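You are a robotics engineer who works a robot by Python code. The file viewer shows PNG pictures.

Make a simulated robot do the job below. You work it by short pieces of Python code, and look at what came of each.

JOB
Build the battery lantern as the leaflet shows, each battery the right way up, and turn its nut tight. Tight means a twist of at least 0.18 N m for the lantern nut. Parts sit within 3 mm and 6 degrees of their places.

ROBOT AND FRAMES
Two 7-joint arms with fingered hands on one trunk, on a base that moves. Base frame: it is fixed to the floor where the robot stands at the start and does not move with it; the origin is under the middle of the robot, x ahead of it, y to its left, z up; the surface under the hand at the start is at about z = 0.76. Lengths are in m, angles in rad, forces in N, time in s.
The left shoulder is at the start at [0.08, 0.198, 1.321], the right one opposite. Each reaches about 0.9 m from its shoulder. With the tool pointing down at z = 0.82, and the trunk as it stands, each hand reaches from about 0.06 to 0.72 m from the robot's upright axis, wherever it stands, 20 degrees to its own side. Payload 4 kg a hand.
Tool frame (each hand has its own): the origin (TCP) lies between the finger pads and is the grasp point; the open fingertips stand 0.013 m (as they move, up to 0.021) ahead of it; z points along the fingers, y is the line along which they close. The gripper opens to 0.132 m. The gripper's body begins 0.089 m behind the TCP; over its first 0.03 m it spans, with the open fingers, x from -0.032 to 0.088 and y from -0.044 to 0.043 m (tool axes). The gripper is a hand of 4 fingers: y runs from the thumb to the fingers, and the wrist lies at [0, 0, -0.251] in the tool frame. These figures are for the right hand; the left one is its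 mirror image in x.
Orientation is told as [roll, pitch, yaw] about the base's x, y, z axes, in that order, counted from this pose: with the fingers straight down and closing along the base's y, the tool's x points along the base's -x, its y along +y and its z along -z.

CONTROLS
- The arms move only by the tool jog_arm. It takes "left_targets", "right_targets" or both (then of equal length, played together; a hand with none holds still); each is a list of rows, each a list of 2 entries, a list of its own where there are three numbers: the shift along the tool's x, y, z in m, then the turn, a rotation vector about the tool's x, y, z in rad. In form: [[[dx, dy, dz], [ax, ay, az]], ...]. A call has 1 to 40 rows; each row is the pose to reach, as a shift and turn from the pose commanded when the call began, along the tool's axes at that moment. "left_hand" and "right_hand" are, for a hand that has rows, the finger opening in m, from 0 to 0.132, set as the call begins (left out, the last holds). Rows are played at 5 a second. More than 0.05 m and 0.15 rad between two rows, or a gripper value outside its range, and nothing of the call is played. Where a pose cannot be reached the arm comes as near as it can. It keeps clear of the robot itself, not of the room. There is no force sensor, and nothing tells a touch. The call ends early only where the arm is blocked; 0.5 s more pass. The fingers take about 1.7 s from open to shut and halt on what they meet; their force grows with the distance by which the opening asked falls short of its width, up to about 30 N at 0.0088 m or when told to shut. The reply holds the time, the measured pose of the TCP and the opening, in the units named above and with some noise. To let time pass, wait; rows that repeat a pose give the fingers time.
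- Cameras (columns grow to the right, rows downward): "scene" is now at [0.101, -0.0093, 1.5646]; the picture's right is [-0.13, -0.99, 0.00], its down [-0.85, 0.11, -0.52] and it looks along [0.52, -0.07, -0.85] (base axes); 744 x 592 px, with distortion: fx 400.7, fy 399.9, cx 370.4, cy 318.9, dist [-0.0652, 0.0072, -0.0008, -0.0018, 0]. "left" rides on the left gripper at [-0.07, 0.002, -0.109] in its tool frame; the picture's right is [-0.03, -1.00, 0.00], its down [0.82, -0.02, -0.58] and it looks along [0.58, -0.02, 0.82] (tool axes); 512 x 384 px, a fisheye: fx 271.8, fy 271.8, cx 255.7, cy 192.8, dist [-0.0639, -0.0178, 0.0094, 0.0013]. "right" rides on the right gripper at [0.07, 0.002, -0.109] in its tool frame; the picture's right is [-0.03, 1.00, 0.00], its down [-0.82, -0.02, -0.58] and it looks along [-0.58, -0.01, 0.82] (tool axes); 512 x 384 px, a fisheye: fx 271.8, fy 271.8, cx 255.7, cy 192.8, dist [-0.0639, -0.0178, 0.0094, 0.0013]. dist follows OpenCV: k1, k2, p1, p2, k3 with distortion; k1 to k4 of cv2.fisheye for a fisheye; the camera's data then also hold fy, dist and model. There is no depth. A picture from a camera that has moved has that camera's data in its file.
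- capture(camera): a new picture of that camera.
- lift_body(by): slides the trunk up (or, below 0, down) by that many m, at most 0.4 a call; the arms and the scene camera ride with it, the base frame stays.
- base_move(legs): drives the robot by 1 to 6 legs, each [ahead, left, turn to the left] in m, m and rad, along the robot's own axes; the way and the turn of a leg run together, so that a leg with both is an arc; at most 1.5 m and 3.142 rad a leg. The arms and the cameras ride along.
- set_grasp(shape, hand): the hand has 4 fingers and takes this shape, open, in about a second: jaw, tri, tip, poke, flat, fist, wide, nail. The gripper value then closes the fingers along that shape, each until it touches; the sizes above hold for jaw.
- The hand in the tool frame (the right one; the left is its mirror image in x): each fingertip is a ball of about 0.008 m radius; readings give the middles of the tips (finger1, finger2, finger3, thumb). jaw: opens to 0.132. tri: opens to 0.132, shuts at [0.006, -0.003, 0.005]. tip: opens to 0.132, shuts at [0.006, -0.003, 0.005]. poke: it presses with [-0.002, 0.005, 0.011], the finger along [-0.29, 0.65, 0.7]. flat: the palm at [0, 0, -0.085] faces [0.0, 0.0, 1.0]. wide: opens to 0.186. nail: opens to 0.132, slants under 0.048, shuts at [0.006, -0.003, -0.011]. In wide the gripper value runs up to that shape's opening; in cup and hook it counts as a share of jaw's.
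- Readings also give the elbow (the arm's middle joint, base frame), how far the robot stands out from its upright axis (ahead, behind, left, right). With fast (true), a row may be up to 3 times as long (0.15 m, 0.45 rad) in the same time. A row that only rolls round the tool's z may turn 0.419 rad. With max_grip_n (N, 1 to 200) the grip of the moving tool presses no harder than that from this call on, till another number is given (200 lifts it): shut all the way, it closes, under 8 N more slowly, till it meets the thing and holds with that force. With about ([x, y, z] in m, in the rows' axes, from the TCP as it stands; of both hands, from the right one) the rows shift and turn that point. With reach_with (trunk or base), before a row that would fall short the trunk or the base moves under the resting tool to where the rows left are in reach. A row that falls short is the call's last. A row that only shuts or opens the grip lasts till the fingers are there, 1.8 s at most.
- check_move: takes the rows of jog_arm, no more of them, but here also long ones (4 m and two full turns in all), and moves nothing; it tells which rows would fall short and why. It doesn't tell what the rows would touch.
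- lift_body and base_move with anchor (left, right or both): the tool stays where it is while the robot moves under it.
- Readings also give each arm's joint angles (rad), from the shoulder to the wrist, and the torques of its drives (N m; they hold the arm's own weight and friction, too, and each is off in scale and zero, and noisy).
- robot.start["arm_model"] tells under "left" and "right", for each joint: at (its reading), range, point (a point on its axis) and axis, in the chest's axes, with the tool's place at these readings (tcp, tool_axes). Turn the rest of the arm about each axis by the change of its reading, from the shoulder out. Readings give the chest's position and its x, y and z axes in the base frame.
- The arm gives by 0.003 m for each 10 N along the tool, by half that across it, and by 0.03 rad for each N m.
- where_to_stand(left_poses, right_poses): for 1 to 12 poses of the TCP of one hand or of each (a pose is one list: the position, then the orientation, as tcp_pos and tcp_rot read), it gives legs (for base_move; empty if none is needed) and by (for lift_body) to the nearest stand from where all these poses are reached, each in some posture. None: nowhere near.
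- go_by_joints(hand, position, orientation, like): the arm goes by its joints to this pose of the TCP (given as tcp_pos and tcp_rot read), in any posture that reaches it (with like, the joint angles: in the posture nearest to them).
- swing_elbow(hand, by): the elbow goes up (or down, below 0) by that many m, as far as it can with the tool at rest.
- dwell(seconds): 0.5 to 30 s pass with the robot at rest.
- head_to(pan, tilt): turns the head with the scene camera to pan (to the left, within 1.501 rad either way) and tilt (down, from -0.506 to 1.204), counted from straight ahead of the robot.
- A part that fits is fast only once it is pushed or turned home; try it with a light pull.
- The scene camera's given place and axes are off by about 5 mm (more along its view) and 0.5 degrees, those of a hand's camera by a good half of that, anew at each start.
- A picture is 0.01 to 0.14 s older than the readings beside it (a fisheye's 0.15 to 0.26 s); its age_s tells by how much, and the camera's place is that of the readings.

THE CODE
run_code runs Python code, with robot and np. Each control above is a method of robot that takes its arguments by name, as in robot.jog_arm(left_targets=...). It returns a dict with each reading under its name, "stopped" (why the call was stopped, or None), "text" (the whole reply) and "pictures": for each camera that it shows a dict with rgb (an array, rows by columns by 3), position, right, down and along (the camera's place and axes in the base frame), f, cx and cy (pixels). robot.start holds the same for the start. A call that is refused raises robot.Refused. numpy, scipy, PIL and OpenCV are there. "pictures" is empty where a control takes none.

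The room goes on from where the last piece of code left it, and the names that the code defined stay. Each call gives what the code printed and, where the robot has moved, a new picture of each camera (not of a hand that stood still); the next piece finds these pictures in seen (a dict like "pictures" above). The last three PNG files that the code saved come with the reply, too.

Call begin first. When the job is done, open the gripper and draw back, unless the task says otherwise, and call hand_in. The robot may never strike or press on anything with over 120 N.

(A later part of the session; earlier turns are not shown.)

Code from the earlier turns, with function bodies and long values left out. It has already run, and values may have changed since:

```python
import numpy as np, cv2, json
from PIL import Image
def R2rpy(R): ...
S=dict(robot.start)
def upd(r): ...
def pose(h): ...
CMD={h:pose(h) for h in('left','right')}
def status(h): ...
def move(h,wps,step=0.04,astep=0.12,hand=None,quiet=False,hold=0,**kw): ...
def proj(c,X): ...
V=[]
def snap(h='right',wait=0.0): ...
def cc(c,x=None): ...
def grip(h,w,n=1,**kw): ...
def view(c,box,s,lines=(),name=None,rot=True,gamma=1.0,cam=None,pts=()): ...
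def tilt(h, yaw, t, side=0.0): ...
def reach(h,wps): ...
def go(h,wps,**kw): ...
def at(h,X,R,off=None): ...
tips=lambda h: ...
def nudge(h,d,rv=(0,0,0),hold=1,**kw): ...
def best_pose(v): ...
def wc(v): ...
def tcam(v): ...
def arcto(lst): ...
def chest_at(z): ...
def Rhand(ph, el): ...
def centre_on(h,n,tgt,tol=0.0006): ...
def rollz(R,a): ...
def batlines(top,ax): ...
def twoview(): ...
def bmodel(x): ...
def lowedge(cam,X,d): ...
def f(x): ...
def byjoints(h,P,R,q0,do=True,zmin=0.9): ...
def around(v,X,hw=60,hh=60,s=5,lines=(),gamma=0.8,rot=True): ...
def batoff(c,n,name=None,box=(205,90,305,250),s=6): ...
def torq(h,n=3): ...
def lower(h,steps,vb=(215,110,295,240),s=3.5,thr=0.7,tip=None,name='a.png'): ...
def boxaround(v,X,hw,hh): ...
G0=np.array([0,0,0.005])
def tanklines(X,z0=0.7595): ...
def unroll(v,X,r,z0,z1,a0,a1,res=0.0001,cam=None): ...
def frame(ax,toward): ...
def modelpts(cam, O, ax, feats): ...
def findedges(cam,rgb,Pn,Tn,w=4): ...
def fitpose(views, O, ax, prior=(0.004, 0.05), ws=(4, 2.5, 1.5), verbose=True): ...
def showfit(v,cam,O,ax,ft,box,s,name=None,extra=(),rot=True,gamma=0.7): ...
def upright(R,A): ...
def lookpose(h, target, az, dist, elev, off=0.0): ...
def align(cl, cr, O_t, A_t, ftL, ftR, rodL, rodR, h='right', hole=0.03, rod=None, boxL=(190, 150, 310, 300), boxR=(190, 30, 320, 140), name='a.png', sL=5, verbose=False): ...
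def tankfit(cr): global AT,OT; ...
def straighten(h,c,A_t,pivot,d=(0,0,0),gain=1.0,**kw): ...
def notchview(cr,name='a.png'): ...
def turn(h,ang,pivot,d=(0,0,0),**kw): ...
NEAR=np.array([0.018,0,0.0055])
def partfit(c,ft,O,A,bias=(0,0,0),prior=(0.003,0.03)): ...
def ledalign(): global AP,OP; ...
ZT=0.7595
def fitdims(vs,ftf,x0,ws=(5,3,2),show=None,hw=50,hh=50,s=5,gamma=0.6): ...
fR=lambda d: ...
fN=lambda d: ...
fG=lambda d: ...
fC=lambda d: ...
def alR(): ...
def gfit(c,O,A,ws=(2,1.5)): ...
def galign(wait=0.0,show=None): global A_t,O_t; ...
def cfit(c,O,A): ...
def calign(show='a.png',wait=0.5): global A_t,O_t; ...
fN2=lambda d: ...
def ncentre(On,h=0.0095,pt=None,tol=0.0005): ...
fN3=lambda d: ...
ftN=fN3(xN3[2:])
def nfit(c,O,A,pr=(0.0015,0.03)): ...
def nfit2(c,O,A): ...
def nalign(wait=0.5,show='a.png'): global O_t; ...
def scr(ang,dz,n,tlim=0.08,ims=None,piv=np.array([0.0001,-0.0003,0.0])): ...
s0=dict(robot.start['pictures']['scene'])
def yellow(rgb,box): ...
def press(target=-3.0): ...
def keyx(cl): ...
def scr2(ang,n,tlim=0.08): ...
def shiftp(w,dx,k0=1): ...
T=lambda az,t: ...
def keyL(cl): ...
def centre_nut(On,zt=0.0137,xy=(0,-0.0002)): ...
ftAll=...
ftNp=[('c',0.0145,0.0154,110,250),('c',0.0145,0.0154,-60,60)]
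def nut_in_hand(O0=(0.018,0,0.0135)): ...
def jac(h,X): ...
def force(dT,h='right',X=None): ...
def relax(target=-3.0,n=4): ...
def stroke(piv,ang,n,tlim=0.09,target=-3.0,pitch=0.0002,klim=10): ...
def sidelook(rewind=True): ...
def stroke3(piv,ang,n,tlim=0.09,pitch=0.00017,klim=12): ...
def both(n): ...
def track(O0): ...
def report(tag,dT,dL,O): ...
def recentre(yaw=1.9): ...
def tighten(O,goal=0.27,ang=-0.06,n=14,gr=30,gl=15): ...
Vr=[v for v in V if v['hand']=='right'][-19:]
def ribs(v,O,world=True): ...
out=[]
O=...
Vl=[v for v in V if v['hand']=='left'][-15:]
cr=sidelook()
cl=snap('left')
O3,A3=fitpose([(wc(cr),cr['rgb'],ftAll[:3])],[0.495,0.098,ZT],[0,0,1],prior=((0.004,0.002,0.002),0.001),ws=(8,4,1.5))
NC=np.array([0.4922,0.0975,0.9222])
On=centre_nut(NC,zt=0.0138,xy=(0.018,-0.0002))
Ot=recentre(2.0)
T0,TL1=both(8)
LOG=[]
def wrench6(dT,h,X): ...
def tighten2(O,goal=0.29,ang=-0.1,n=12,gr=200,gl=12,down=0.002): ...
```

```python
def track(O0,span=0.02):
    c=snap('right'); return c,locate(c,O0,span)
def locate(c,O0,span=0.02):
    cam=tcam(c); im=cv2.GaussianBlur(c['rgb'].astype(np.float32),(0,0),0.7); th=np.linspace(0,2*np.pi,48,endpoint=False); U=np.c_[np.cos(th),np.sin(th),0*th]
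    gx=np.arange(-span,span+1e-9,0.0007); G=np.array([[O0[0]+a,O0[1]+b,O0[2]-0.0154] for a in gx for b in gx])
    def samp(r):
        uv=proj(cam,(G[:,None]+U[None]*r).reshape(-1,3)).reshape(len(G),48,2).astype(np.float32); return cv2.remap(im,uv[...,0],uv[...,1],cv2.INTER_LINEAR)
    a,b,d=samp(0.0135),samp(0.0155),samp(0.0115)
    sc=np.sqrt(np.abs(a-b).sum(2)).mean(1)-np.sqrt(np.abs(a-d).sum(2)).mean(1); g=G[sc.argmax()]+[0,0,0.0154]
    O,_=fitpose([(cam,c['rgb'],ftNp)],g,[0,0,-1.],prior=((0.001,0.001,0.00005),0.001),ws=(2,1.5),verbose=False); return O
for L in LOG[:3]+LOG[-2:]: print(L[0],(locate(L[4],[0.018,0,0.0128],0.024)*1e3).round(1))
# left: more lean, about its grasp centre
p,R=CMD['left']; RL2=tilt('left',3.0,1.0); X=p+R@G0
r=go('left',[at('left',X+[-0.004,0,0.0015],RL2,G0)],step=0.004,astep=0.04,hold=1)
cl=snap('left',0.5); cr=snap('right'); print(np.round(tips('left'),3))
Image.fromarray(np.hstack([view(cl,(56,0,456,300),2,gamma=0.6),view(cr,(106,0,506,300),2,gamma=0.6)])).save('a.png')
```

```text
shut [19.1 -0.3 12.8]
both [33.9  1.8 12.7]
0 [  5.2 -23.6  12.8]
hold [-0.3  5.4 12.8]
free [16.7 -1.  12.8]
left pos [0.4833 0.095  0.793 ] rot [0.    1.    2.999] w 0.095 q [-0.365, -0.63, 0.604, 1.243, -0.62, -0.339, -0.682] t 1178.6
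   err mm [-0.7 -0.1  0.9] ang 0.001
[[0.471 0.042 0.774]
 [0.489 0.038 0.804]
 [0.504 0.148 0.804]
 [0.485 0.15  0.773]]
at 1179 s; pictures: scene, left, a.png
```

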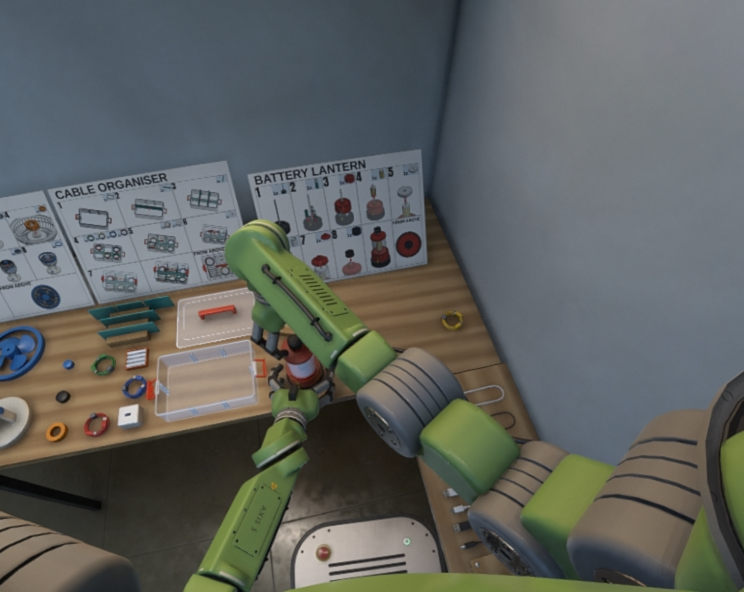

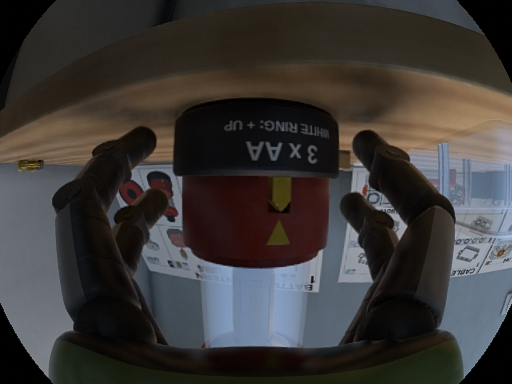

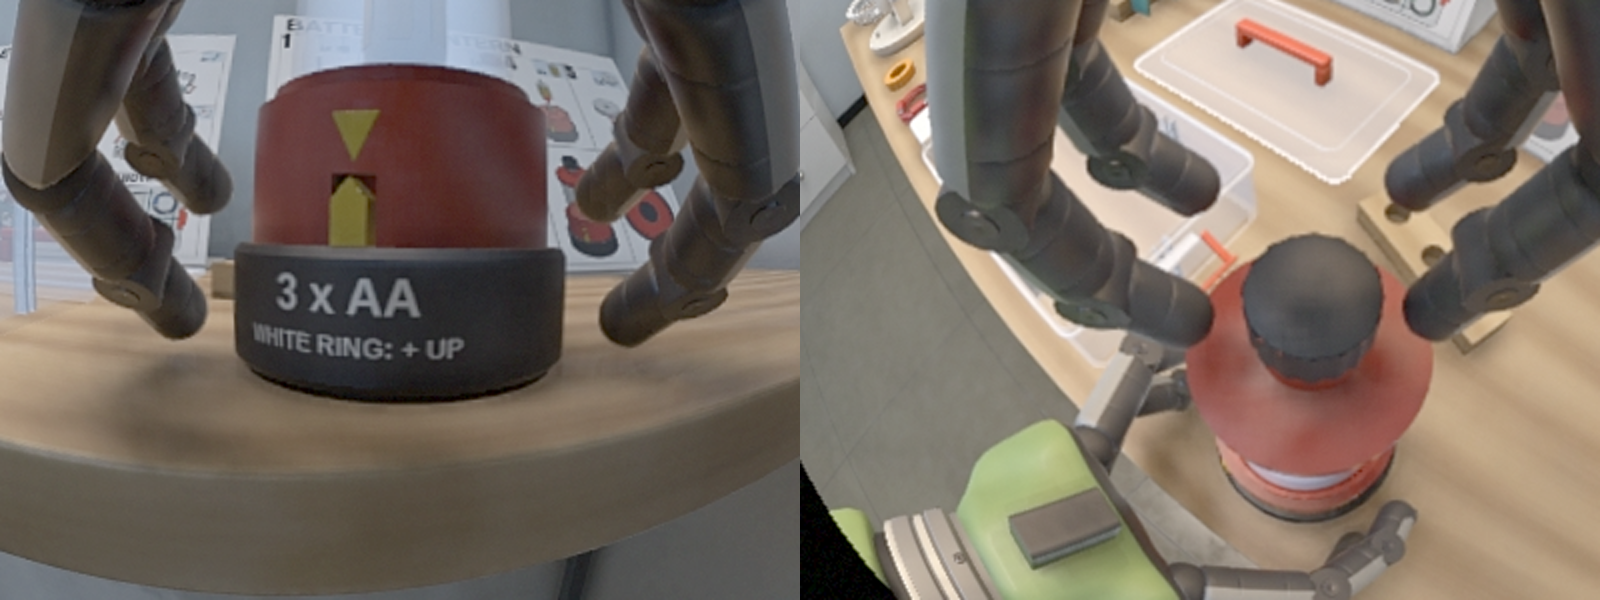

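```python
c=snap('right'); O,A=fitpose([(wc(c),c['rgb'],ftN)],NC,[0,0,1.],prior=((0.003,0.003,0.0004),0.003),ws=(8,4,1.5)); print(O); NC[:2]=O[:2]
nudge('right',[0,0,0.035],step=0.012)
cl=snap('left'); pb,Rb=best_pose(cl); e=np.r_[NC[:2],ZT+0.029]-(pb+Rb@G0); print('left e',e.round(4)); nudge('left',e,step=0.003)
grip('left',0.0,3,max_grip_n=11)
print(reach('left',[at('left',[0.498,0.105,ZT+0.029],tilt('left',3.25,1.0),G0)]))
turn('left',0.25,G0,d=np.r_[np.array([0.498,0.105])-NC[:2],-0.0005],step=0.003,astep=0.04)
grip('left',0.092,3)
turn('left',-0.18,G0,step=0.004,astep=0.05)
c=snap('right',0.5); cl=snap('left'); O,A=fitpose([(wc(c),c['rgb'],ftN)],[0.498,0.105,0.9222],[0,0,1.],prior=((0.003,0.003,0.0004),0.003),ws=(8,4,1.5)); print(O); NC[:2]=O[:2]; status('left')
Image.fromarray(np.hstack([view(cl,(56,0,456,300),2,gamma=0.6),showfit(c,wc(c),O,A,ftN,(106,0,506,300),2,gamma=0.6)])).save('a.png')
```

```text
res [(0, 20, 0.35), (1, 19, -0.27), (2, 25, -0.18), (3, 19, -0.19)] mad 0.35
[0.49473536 0.09433084 0.92231795]
left e [ 0.0081 -0.0001 -0.0015]
grip left 0.0 -> 0.0772 [[-0.0184, 0.0487, 0.0048], [0.0179, 0.0428, 0.0058], [0.0181, -0.0433, 0.0047], [-0.0185, -0.0497, 0.0048]] None
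True
grip left 0.092 -> 0.0901 [[-0.0172, 0.0549, 0.0053], [0.0178, 0.0544, 0.0065], [0.0184, -0.0529, 0.0046], [-0.0193, -0.0537, 0.006]] None
res [(0, 16, -0.02), (1, 12, -0.07), (2, 18, -0.42), (3, 3, 0.32)] mad 0.39
[0.49886851 0.10260936 0.91479011]
left pos [0.4947 0.1048 0.7902] rot [0.005 1.002 3.078] w 0.0903 q [-0.37, -0.564, 0.538, 1.26, -0.702, -0.408, -0.527] t 1188.0
at 1188 s; pictures: scene, right, left, a.png
```

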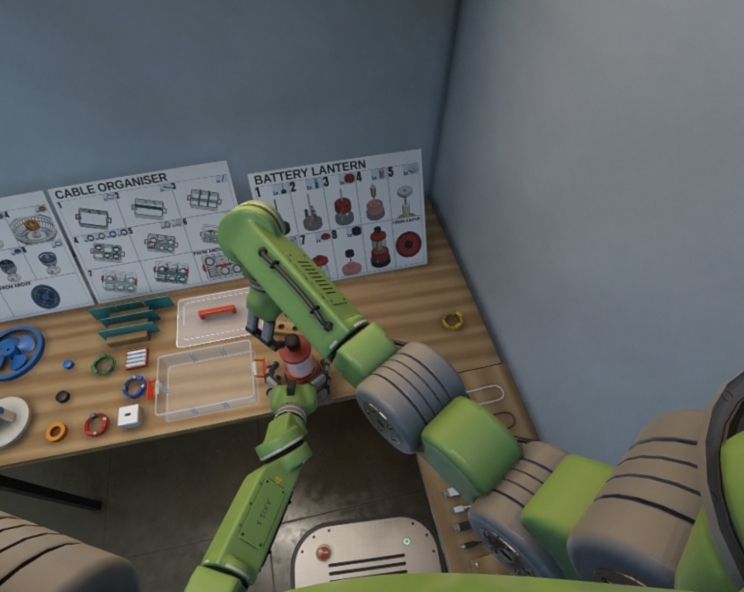

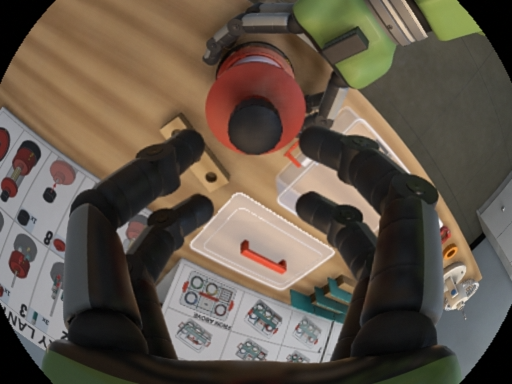

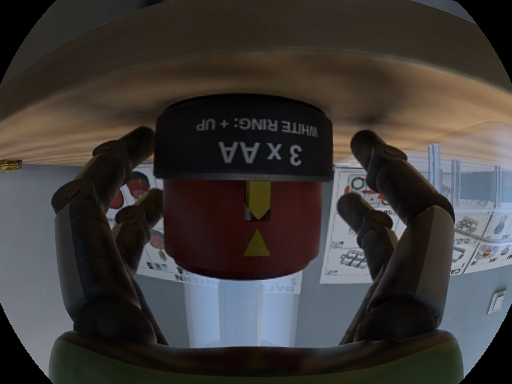

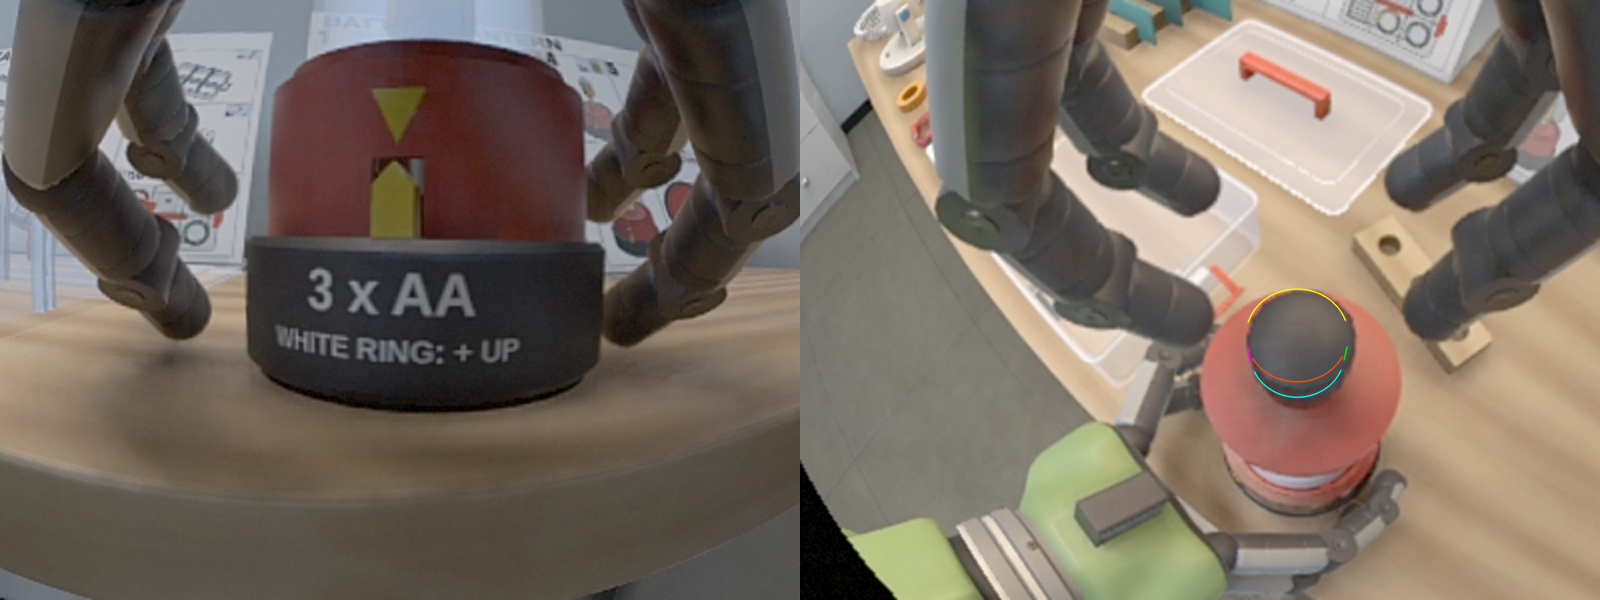

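```python
pb,Rb=best_pose(c); Ot=locate(c,Rb.T@(np.array([0.496,0.100,0.9222])-pb),0.006); NC=pb+Rb@Ot; print(NC); NC[2]=0.9222
cl=snap('left'); pb,Rb=best_pose(cl); e=np.r_[NC[:2],ZT+0.029]-(pb+Rb@G0); print('left e',e.round(4)); nudge('left',e,step=0.003)
go('right',[at('right',NC+[0,0,0.035],tilt('right',1.95,0),NEAR)],quiet=True,hand=0.038)
def cen(tgt=np.array([0.0172,-0.0002,0.0128]),n=6,wait=0.5):
    for it in range(n):
        c=snap('right',wait); pb,Rb=best_pose(c)
        Ot=locate(c,Rb.T@(NC-pb),0.004)
        Ot,_=fitpose([(tcam(c),c['rgb'],ftN)],Ot,[0,0,-1.],prior=((0.001,0.001,0.0003),0.002),ws=(2,1.5),verbose=False)
        e=Ot-tgt; NC[:2]=(pb+Rb@Ot)[:2]; print('  e',(e*1e3).round(1),(pb+Rb@Ot).round(4))
        if abs(e[0])<0.0004 and abs(e[1])<0.0007 and abs(e[2])<0.001: break
        nudge('right',Rb@e*(0.75 if np.linalg.norm(e)<0.004 else 1),step=0.008)
    return Ot
Ot=cen()
T0,TL1=both(8); print(T0.round(3),TL1.round(3))
LOG=[]
def tighten3(goal=0.28,ang=-0.08,n=14,gr=28,gl=12,down=0.0015):
    grip('left',0.0,3,max_grip_n=gl); upd(robot.dwell(seconds=1.0)); O=cen(n=5)
    vw=lambda c:view(c,(186,85,316,205),2,gamma=0.5); ims=[vw(V[-1])]
    def meas(tag,nd=1):
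        nonlocal O
        A=[S['right_joint torques']];B=[S['left_joint torques']]
        for i in range(nd): upd(robot.dwell(seconds=0.5)); A.append(S['right_joint torques']); B.append(S['left_joint torques'])
        dT=np.mean(A,0)-T0; dL=np.mean(B,0)-TL1; c,O=track(O,0.005); p,R=pose('right'); X=p+R@O; ft=np.array(S['right_fingertips']); gap=ft[0,1]-ft[3,1]
        F=force(dT,X=X); k=keyL(snap('left')); ims.append(vw(c)); LOG.append((tag,dT,dL,O.copy(),c,F,V[-1]))
        print(tag,'t',S['t'],'q7',S['right_joint angles'][6],'t7',dT[6].round(3),'F',F.round(2),'dL',dL[[0,4,5,6]].round(2),'nut',(O*1e3).round(1),'gap',round(gap*1e3,1),'key',round(k,1)); return dT,F,k,gap
    grip('right',0.0,3,max_grip_n=gr); nudge('right',[0,0,-down],step=0.003)
    dT,F,k0,gap=meas('shut',1); piv=np.r_[O[:2],0]
    if abs(O[0]-0.0172)<0.0025 and gap>0.035:
      for i in range(n):
        r=turn('right',ang,np.r_[O[:2],0]); dT,F,k,gap=meas(i)
        if r['stopped'] or O[0]>0.0205 or O[0]<0.0125 or gap<0.035 or abs(k-k0)>14 or np.linalg.norm(F[:2])>10: print('ABORT'); break
        if -F[3]>goal and dT[6]>goal-0.06: print('GOAL'); meas('hold',3); break
    print(S['right_fingertips'],S['left_fingertips'])
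    grip('right',0.042,3); grip('left',0.094,3)
    meas('free',3)
    rows=[np.hstack((ims[i:i+6]+[np.zeros_like(ims[0])]*6)[:6]) for i in range(0,len(ims),6)]; Image.fromarray(np.vstack(rows)).save('b.png')
tighten3()
```

```text
[0.49684084 0.09879919 0.92220181]
left e [-0.0024 -0.0054  0.0005]
  e [-2.   2.  26.6] [0.4959 0.0986 0.9223]
  e [-0.3 -0.6  0.9] [0.4962 0.0992 0.9223]
[ 2.6400e-01  1.5996e+01  1.0431e+01  4.5180e+00 -1.4000e-02 -1.4800e-01
  3.1000e-02] [ 0.299  2.571  7.191  6.587 -0.281  0.178 -0.039]
grip left 0.0 -> 0.077 [[-0.0179, 0.0493, 0.0054], [0.0181, 0.0429, 0.0064], [0.0178, -0.0434, 0.0053], [-0.0192, -0.049, 0.0059]] None
  e [-0.5  0.2  0.6] [0.4954 0.0991 0.9225]
  e [ 0.1  1.5 -0.1] [0.4937 0.0988 0.9222]
  e [-1.   1.   0.3] [0.4927 0.0994 0.9224]
  e [-0.6  2.5 -0.3] [0.4923 0.0988 0.9225]
  e [-0.8  0.5 -0. ] [0.4911 0.099  0.9228]
grip right 0.0 -> 0.0052 [[0.018, 0.0237, 0.0073], [-0.0175, 0.0081, 0.0063], [-0.0175, -0.0076, 0.006], [0.0188, -0.018, 0.0086]] None
shut t 1208.1 q7 -2.059 t7 -0.066 F [-2.01 -1.64 -2.42  0.1 ] dL [ 0.01  0.06 -0.13  0.07] nut [17.4  6.1 12.8] gap 42.4 key 270.4
0 t 1209.2 q7 -1.99 t7 -0.036 F [-1.87 -1.62 -0.89  0.07] dL [-0.15  0.1  -0.25  0.16] nut [15.8  8.3 12.8] gap 39.1 key 270.6
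1 t 1210.6 q7 -1.92 t7 0.049 F [-1.61 -1.31 -1.12 -0.03] dL [ 0.17  0.14 -0.3   0.14] nut [15.6  8.8 12.7] gap 38.5 key 270.5
2 t 1212.0 q7 -1.857 t7 0.204 F [-1.35 -1.58 -1.79 -0.19] dL [ 0.46  0.33 -0.37  0.32] nut [15.1  8.7 12.7] gap 39.2 key 271.2
3 t 1213.4 q7 -1.78 t7 0.239 F [-0.98 -0.97 -1.51 -0.23] dL [ 0.45  0.29 -0.49  0.34] nut [15.1  8.8 12.7] gap 39.9 key 272.1
4 t 1214.5 q7 -1.712 t7 0.284 F [-0.7  -0.94 -3.65 -0.28] dL [ 0.49  0.3  -0.46  0.3 ] nut [15.   8.6 12.7] gap 39.9 key 272.1
GOAL
hold t 1216.0 q7 -1.712 t7 0.236 F [-1.15 -1.2  -3.18 -0.23] dL [ 0.68  0.27 -0.51  0.34] nut [15.2  8.6 12.7] gap 39.9 key 272.3
[[0.0184, 0.0281, 0.0069], [-0.0179, 0.0084, 0.0068], [-0.0185, -0.007, 0.005], [0.0157, -0.0118, 0.0076]] [[-0.0178, 0.047, 0.0049], [0.0183, 0.0414, 0.0046], [0.0176, -0.0399, 0.0048], [-0.0192, -0.0467, 0.0048]]
grip right 0.042 -> 0.0418 [[0.0181, 0.0273, 0.0045], [-0.0182, 0.0279, 0.005], [-0.0185, -0.0282, 0.004], [0.0178, -0.0282, 0.0048]] None
grip left 0.094 -> 0.0946 [[-0.018, 0.0549, 0.0048], [0.0186, 0.0549, 0.0049], [0.018, -0.0551, 0.0042], [-0.0181, -0.0555, 0.0051]] None
free t 1220.8 q7 -1.703 t7 0.004 F [-0.11  0.02  0.15 -0.  ] dL [-0.04  0.    0.01  0.03] nut [17.9  5.1 12.7] gap 55.5 key 270.6
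at 1221 s; pictures: scene, right, left, b.png
```

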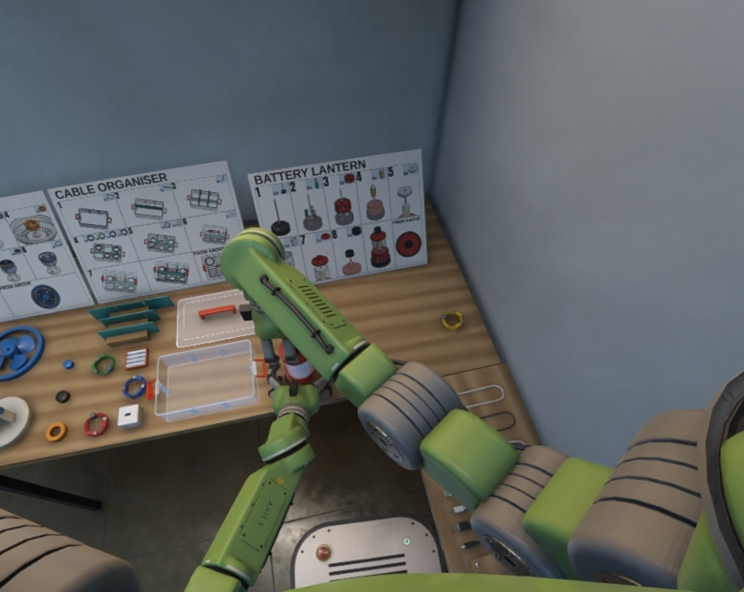

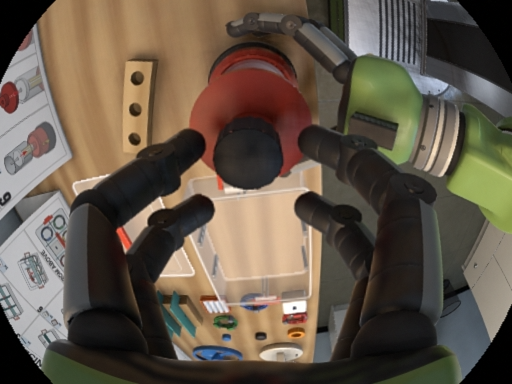

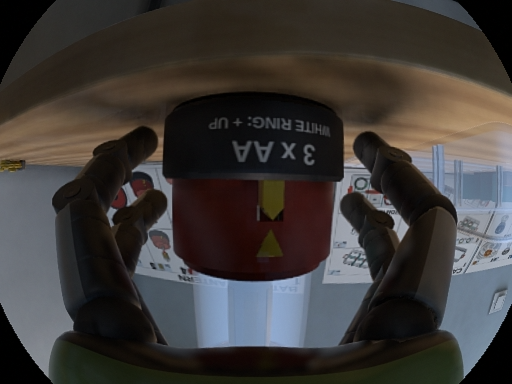

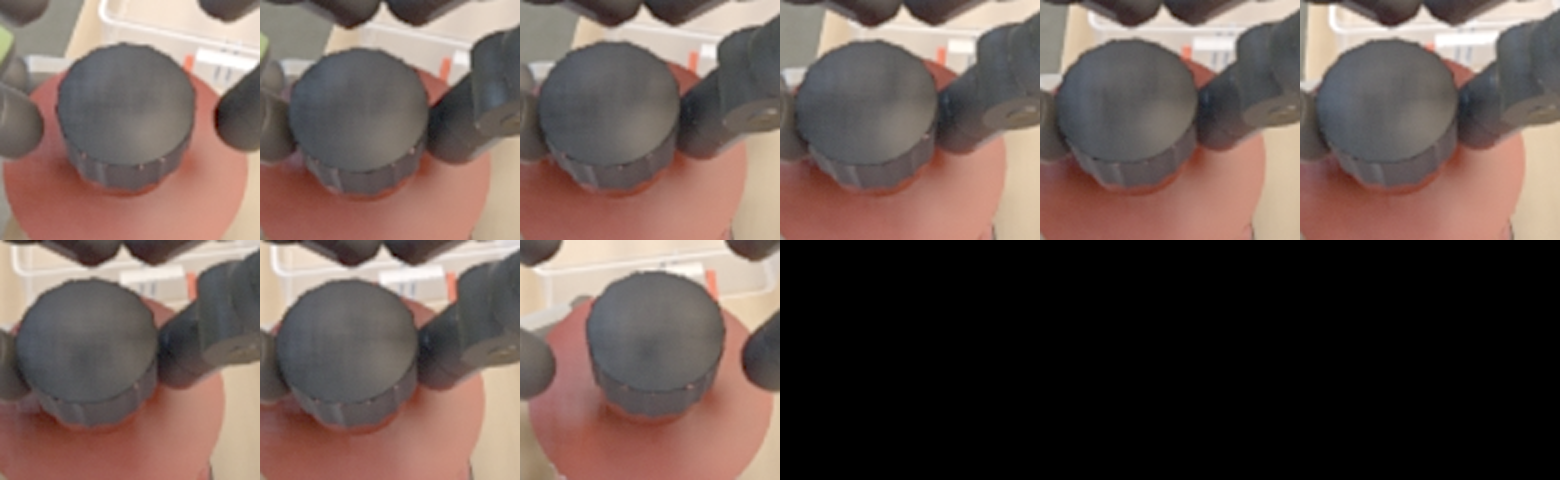

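```python
out=[]; th=np.arange(-60,60.1,0.5); prev=None
for L in LOG:
    v=L[4]; O=L[3]; im,yaw=ribs(v,O); cam=tcam(v); a0=np.degrees(np.arctan2(cam['position'][1]-O[1],cam['position'][0]-O[0]))
    s=im[4:22].mean(0); s=s-cv2.GaussianBlur(s[None],(0,0),20)[0]
    sh=0
    if prev is not None:
        cc_=[np.corrcoef(prev[40:200],s[40+k:200+k])[0,1] for k in range(-24,25)]; sh=(np.argmax(cc_)-24)*0.5
        print(L[0],'dyaw',round(np.degrees(yaw-pyaw),1),'pattern shift in tool',round(sh+a0-pa0,1),'corr',round(max(cc_),2),'t7',L[1][6].round(2))
    prev,pyaw,pa0=s,yaw,a0
    im=im-cv2.GaussianBlur(im,(0,0),12); out.append(np.clip(128+im*14,0,255))
Image.fromarray(cv2.resize(np.vstack(out).astype(np.uint8),None,fx=4,fy=3)).save('a.png')
Image.fromarray(np.hstack([view(L[4],(226,20,466,240),2.2,gamma=0.7) for L in (LOG[0],LOG[-3],LOG[-1])])).save('b.png')
```

```text
0 dyaw -4.5 pattern shift in tool -4.3 corr 0.97 t7 -0.04
1 dyaw -4.3 pattern shift in tool -4.0 corr 0.96 t7 0.05
2 dyaw -4.2 pattern shift in tool -2.8 corr 0.97 t7 0.2
3 dyaw -4.7 pattern shift in tool -1.6 corr 0.99 t7 0.24
4 dyaw -4.4 pattern shift in tool 0.1 corr 0.97 t7 0.28
hold dyaw -0.0 pattern shift in tool 1.0 corr 0.96 t7 0.24
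free dyaw -0.5 pattern shift in tool 2.2 corr 0.15 t7 0.0
at 1221 s; pictures: a.png, b.png
```

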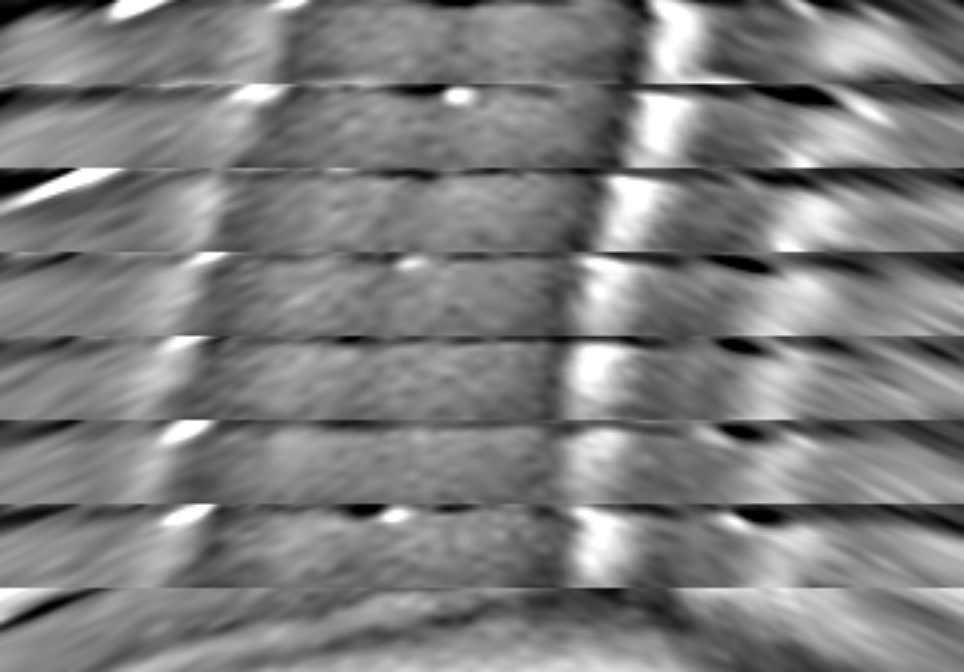

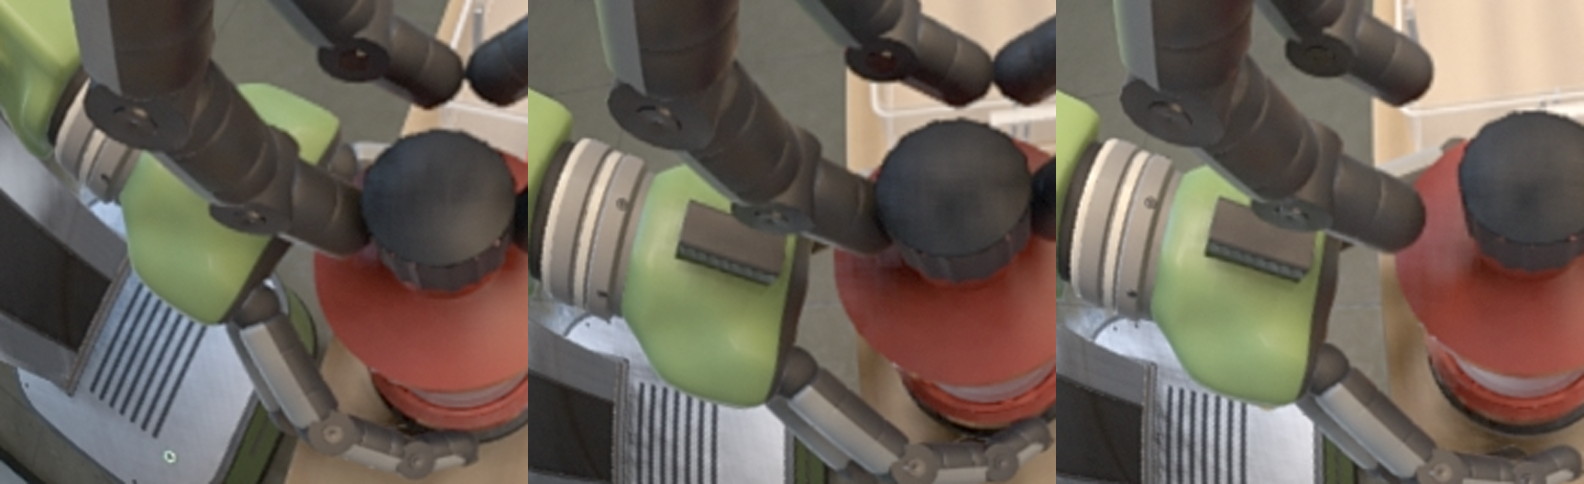

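```python
grip('right',0.06,2)
nudge('right',[0,0,0.05],step=0.015)
p,R=CMD['left']
r=go('left',[(p-R[:,2]*0.04,R)],step=0.01,hand=0.098)
if not r['stopped']: r=go('left',[(np.array([0.425,0.103,0.855]),tilt('left',3.05,0.8))],step=0.012,astep=0.05,hold=1)
cl=snap('left',0.5); cr=snap('right')
FIN=[cl]
Image.fromarray(np.hstack([view(cl,(146,20,366,350),2.6,gamma=0.7),view(cr,(146,0,366,330),2.6,gamma=0.7)])).save('a.png')
```

```text
grip right 0.06 -> 0.0596 [[0.0177, 0.0383, 0.0043], [-0.0176, 0.038, 0.0055], [-0.0176, -0.038, 0.0055], [0.0184, -0.0385, 0.0053]] None
left pos [0.4594 0.1023 0.8132] rot [0.004 0.999 3.072] w 0.0966 q [-0.45, -0.703, 0.571, 1.407, -0.696, -0.504, -0.456] t 1224.3
   err mm [-0.1 -0.   0.9] ang 0.003
left pos [0.4249 0.1027 0.8552] rot [-0.005  0.8    3.043] w 0.0966 q [-0.449, -0.951, 0.859, 1.539, -0.175, -0.831, -0.803] t 1225.8
   err mm [-0.1 -0.3  0.2] ang 0.005
at 1226 s; pictures: scene, right, left, a.png
```

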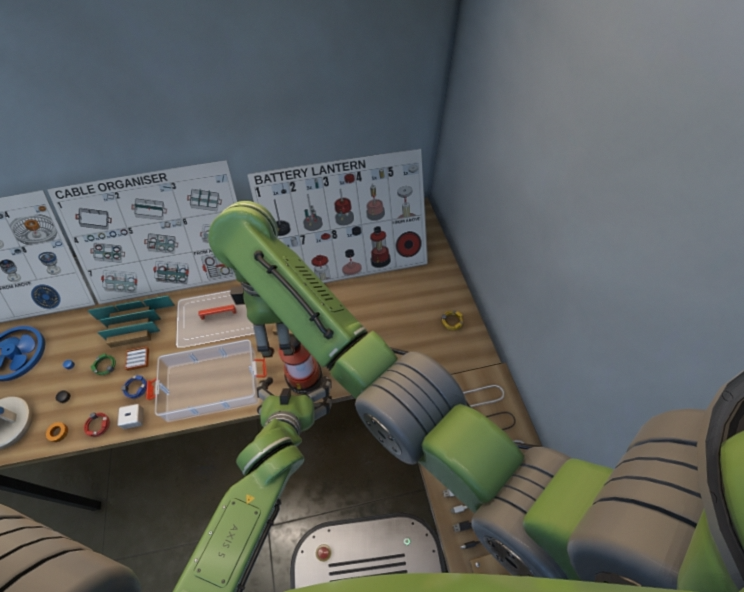

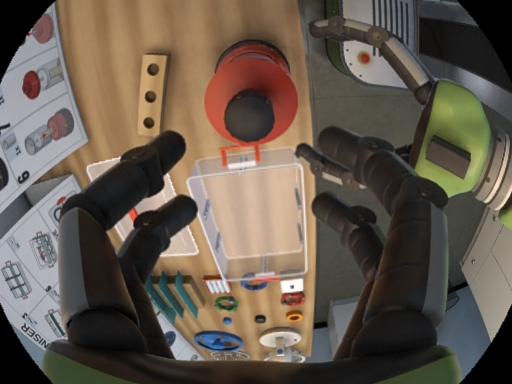

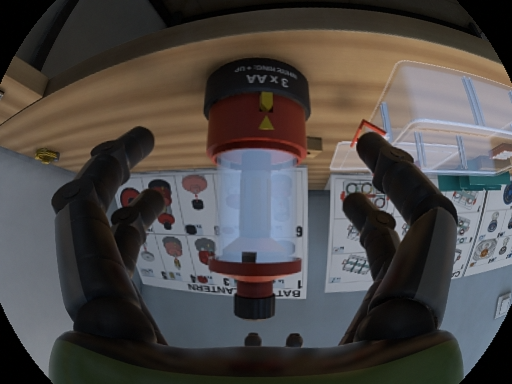

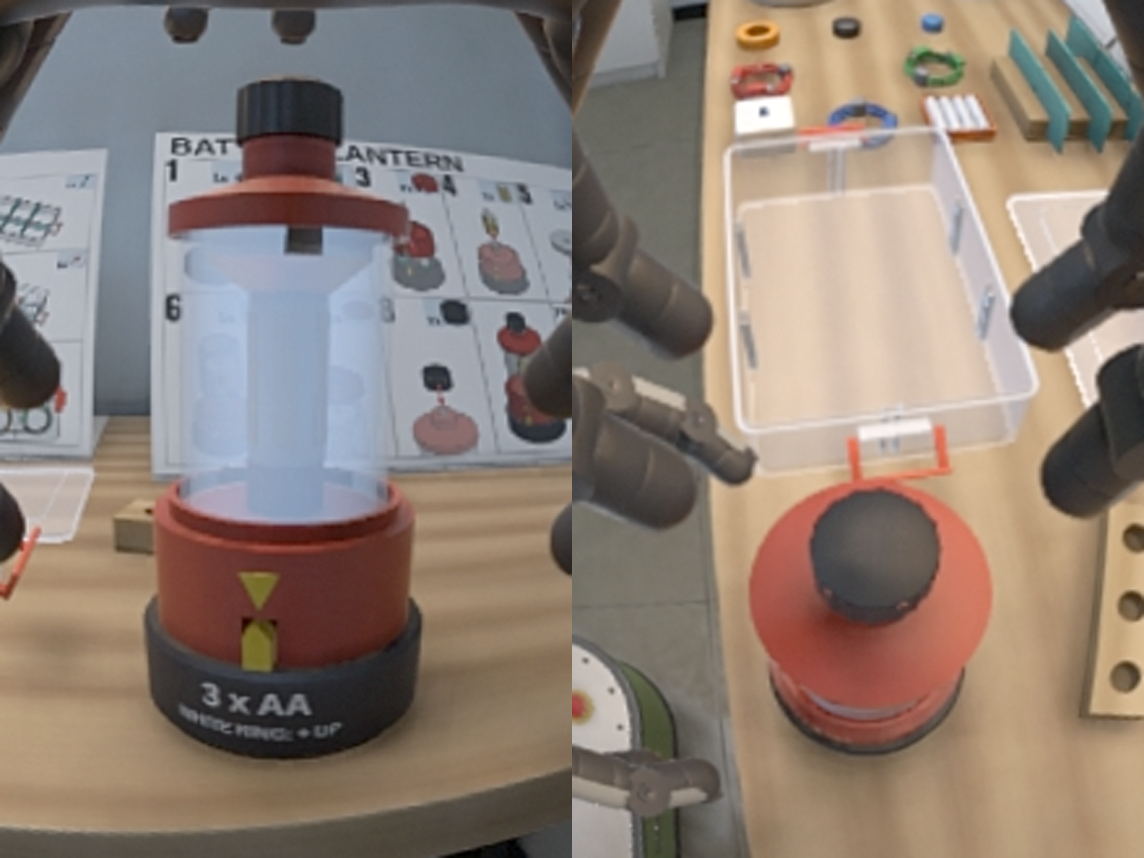

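```python
r=go('left',[(np.array([0.385,0.10,0.88]),tilt('left',3.05,0.35))],step=0.012,astep=0.05,hold=1)
go('right',[(np.array([0.49,0.0,0.99]),tilt('right',1.45,0.1)),(np.array([0.49,-0.04,0.89]),tilt('right',1.45,0.8))],step=0.02,astep=0.1,hand=0.12,hold=1,quiet=True)
cr=snap('right',0.5); cl=FIN[0]; Z=[0,0,1.]
parts={'base':(ZT,[('s',0.0405,0.004,0.026),('c',0.0405,0.001,-60,60)]),
'tank':(0.790,[('s',0.037,0.004,0.028),('c',0.037,0.0,-50,50)]),
'tube':(0.835,[('s',0.0105,0.004,0.040)]),
'globe':(0.8215,[('s',0.0285,0.012,0.068)]),
'cap':(0.8965,[('s',0.0327,0.001,0.0065),('c',0.0327,0,-70,70),('s',0.0129,0.017,0.024)]),
'nut':(0.9222,[('s',0.0146,0.002,0.013),('c',0.0146,0,-40,40)])}
Oc,_=fitpose([(wc(v),v['rgb'],ftAll[:3]) for v in(cr,cl)],[0.494,0.099,ZT],Z,prior=((0.004,0.004,0.001),0.001),ws=(8,4,1.5)); print(Oc)
Ls={id(cr):[],id(cl):[]}
for k,(z,ft) in parts.items():
    O,A=fitpose([(wc(v),v['rgb'],ft) for v in(cr,cl)],np.r_[Oc[:2],z],Z,prior=(0.002,0.03),ws=(2.5,1.5),verbose=False); print(k,O.round(4),'off mm',((O-Oc)[:2]*1e3).round(1),'tilt deg',np.degrees(np.arccos(A[2])).round(1))
    for v in (cr,cl):
        Pn,_,id_=modelpts(wc(v),O,A,ft)
        for j,f in enumerate(ft):
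            Q=Pn[id_==j]; Ls[id(v)]+=[Q] if f[0]=='c' else [Q[:10],Q[10:]]
print('moved from start',np.linalg.norm(Oc[:2]-[0.5,0.136]).round(4))
u,v_=proj(wc(cr),np.r_[Oc[:2],0.85]).astype(int)
Image.fromarray(np.hstack([view(cr,(u-80,max(v_-140,0),u+80,max(v_-140,0)+280),3.2,Ls[id(cr)],cam=wc(cr),gamma=0.7),view(cr,(u-80,max(v_-140,0),u+80,max(v_-140,0)+280),3.2,gamma=0.7),view(cl,(176,50,336,330),3.2,Ls[id(cl)],cam=wc(cl),gamma=0.7)])).save('a.png')
```

```text
left pos [0.3844 0.0998 0.8803] rot [0.    0.353 3.049] w 0.0966 q [-0.396, -0.993, 1.19, 1.473, 0.365, -1.59, -0.787] t 1228.4
   err mm [-0.6 -0.2  0.3] ang 0.003
res [(0, 20, 0.07), (1, 23, -0.12), (2, 20, -0.7)] mad 0.17
res [(0, 20, -0.17), (1, 23, 0.11), (2, 19, -0.01)] mad 0.26
[0.49260711 0.09832352 0.75989421]
base [0.4924 0.0985 0.761 ] off mm [-0.2  0.1] tilt deg 0.3
tank [0.4918 0.0988 0.7898] off mm [-0.8  0.5] tilt deg 0.2
tube [0.493  0.0981 0.835 ] off mm [ 0.4 -0.2] tilt deg 0.5
globe [0.4902 0.0994 0.8215] off mm [-2.4  1.1] tilt deg 1.8
cap [0.4925 0.0984 0.8964] off mm [-0.1  0. ] tilt deg 0.3
nut [0.4928 0.0985 0.9222] off mm [0.2 0.2] tilt deg 0.8
moved from start 0.0384
at 1232 s; pictures: scene, right, left, a.png
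```

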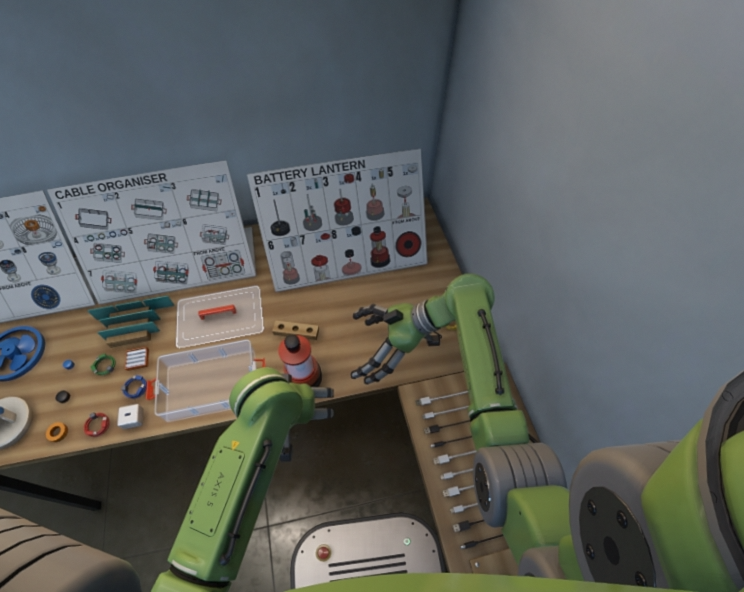

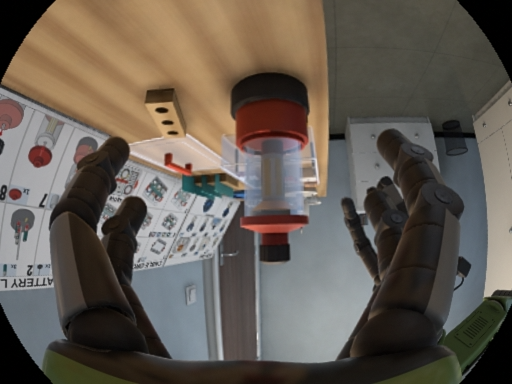

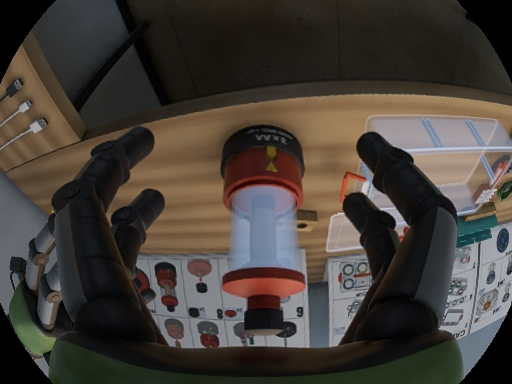

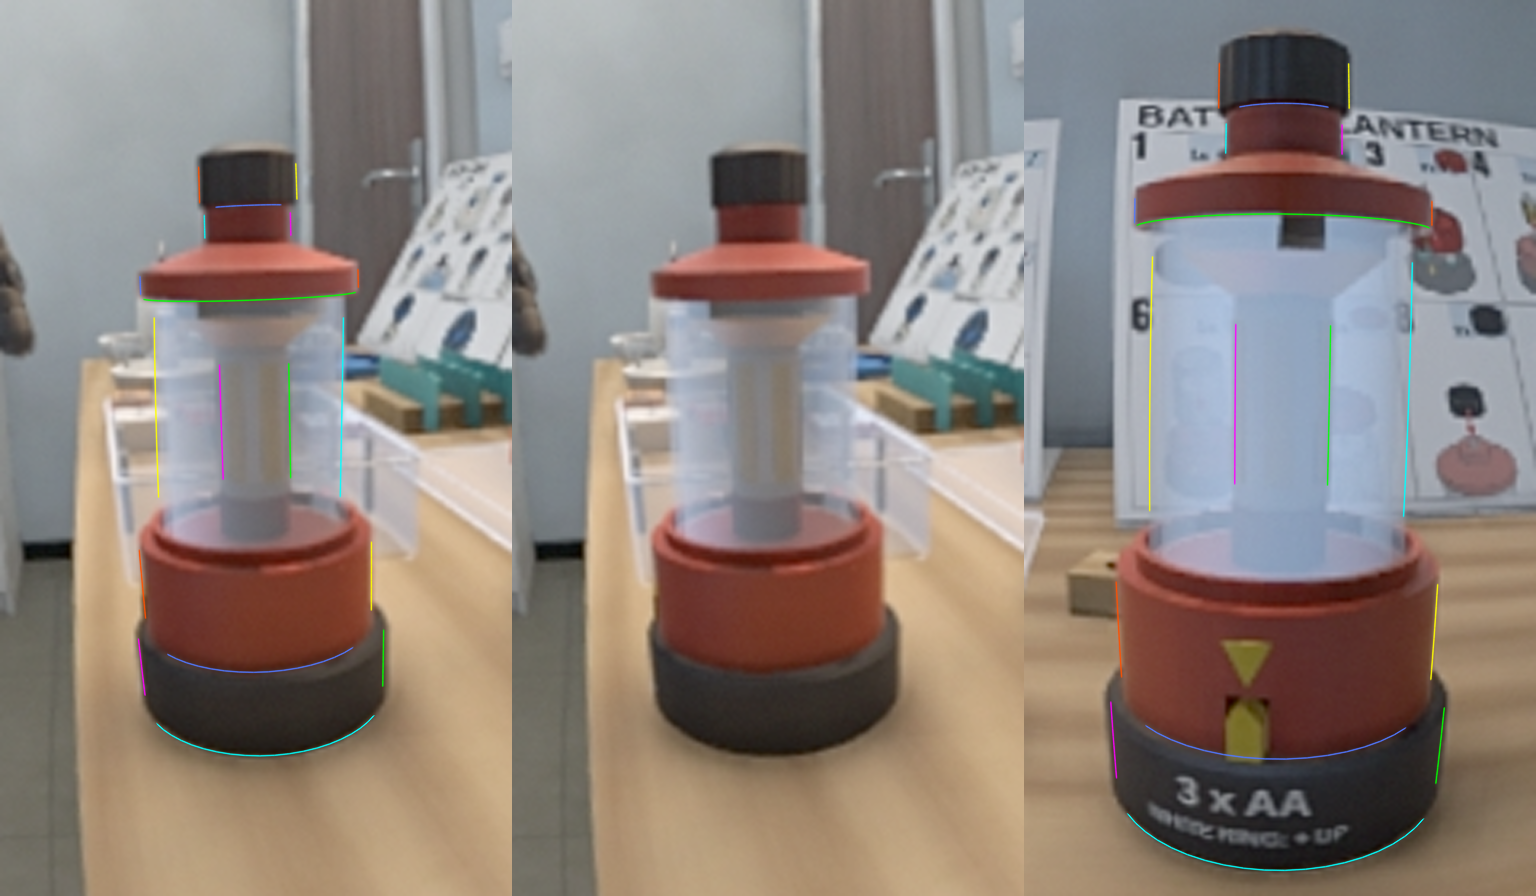

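```python
go('right',[(np.array([0.50,-0.10,0.95]),tilt('right',1.2,0.4)),(np.array([0.50,-0.15,0.98]),tilt('right',0.6,0.1))],step=0.02,astep=0.1)
for w in [(np.array([0.395,0.10,0.97]),tilt('left',3.1,0.17)),(np.array([0.43,0.09,1.05]),tilt('left',3.1,0.15))]:
    if reach('left',[w]):
        r=move('left',[w],step=0.012,astep=0.05)
        if r['stopped']: break
c=snap('scene',1.0); cr=snap('right'); cl=snap('left')
print(s0['position'],c['position'])
# project the table top of both scene pictures to a plan view
xs=np.linspace(0.95,0.38,380); ys=np.linspace(0.75,-0.42,780); Pg=np.array([[x,y,0.765] for x in xs for y in ys])
def plan(v):
    uv=proj(cc(v),Pg).reshape(len(xs),len(ys),2).astype(np.float32); return cv2.remap(v['rgb'],uv[...,0],uv[...,1],cv2.INTER_CUBIC)
Image.fromarray(cv2.resize(np.vstack([plan(s0),plan(c)]),None,fx=1.5,fy=1.5)).save('a.png')
```

```text
right pos [ 0.5006 -0.1515  0.9803] rot [ 0.002 -0.102  0.598] w 0.1186 q [-0.08, -0.365, 1.375, 0.918, 0.916, -2.334, -1.21] t 1235.3
   err mm [ 0.6 -1.5  0.3] ang 0.003
left pos [0.3944 0.0981 0.9701] rot [-0.004  0.172  3.101] w 0.0966 q [-0.347, -0.963, 1.553, 1.299, 0.686, -2.143, -0.536] t 1237.3
   err mm [-0.6 -1.9  0.1] ang 0.005
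left pos [0.4301 0.0886 1.0489] rot [-3.000e-03  1.520e-01  3.101e+00] w 0.0966 q [-0.335, -0.733, 1.681, 1.14, 0.956, -2.529, -0.293] t 1239.3
   err mm [ 0.1 -1.4 -1.1] ang 0.004
[ 0.101  -0.0093  1.5646] [ 0.1022 -0.0093  1.6156]
at 1240 s; pictures: scene, right, left, a.png
```

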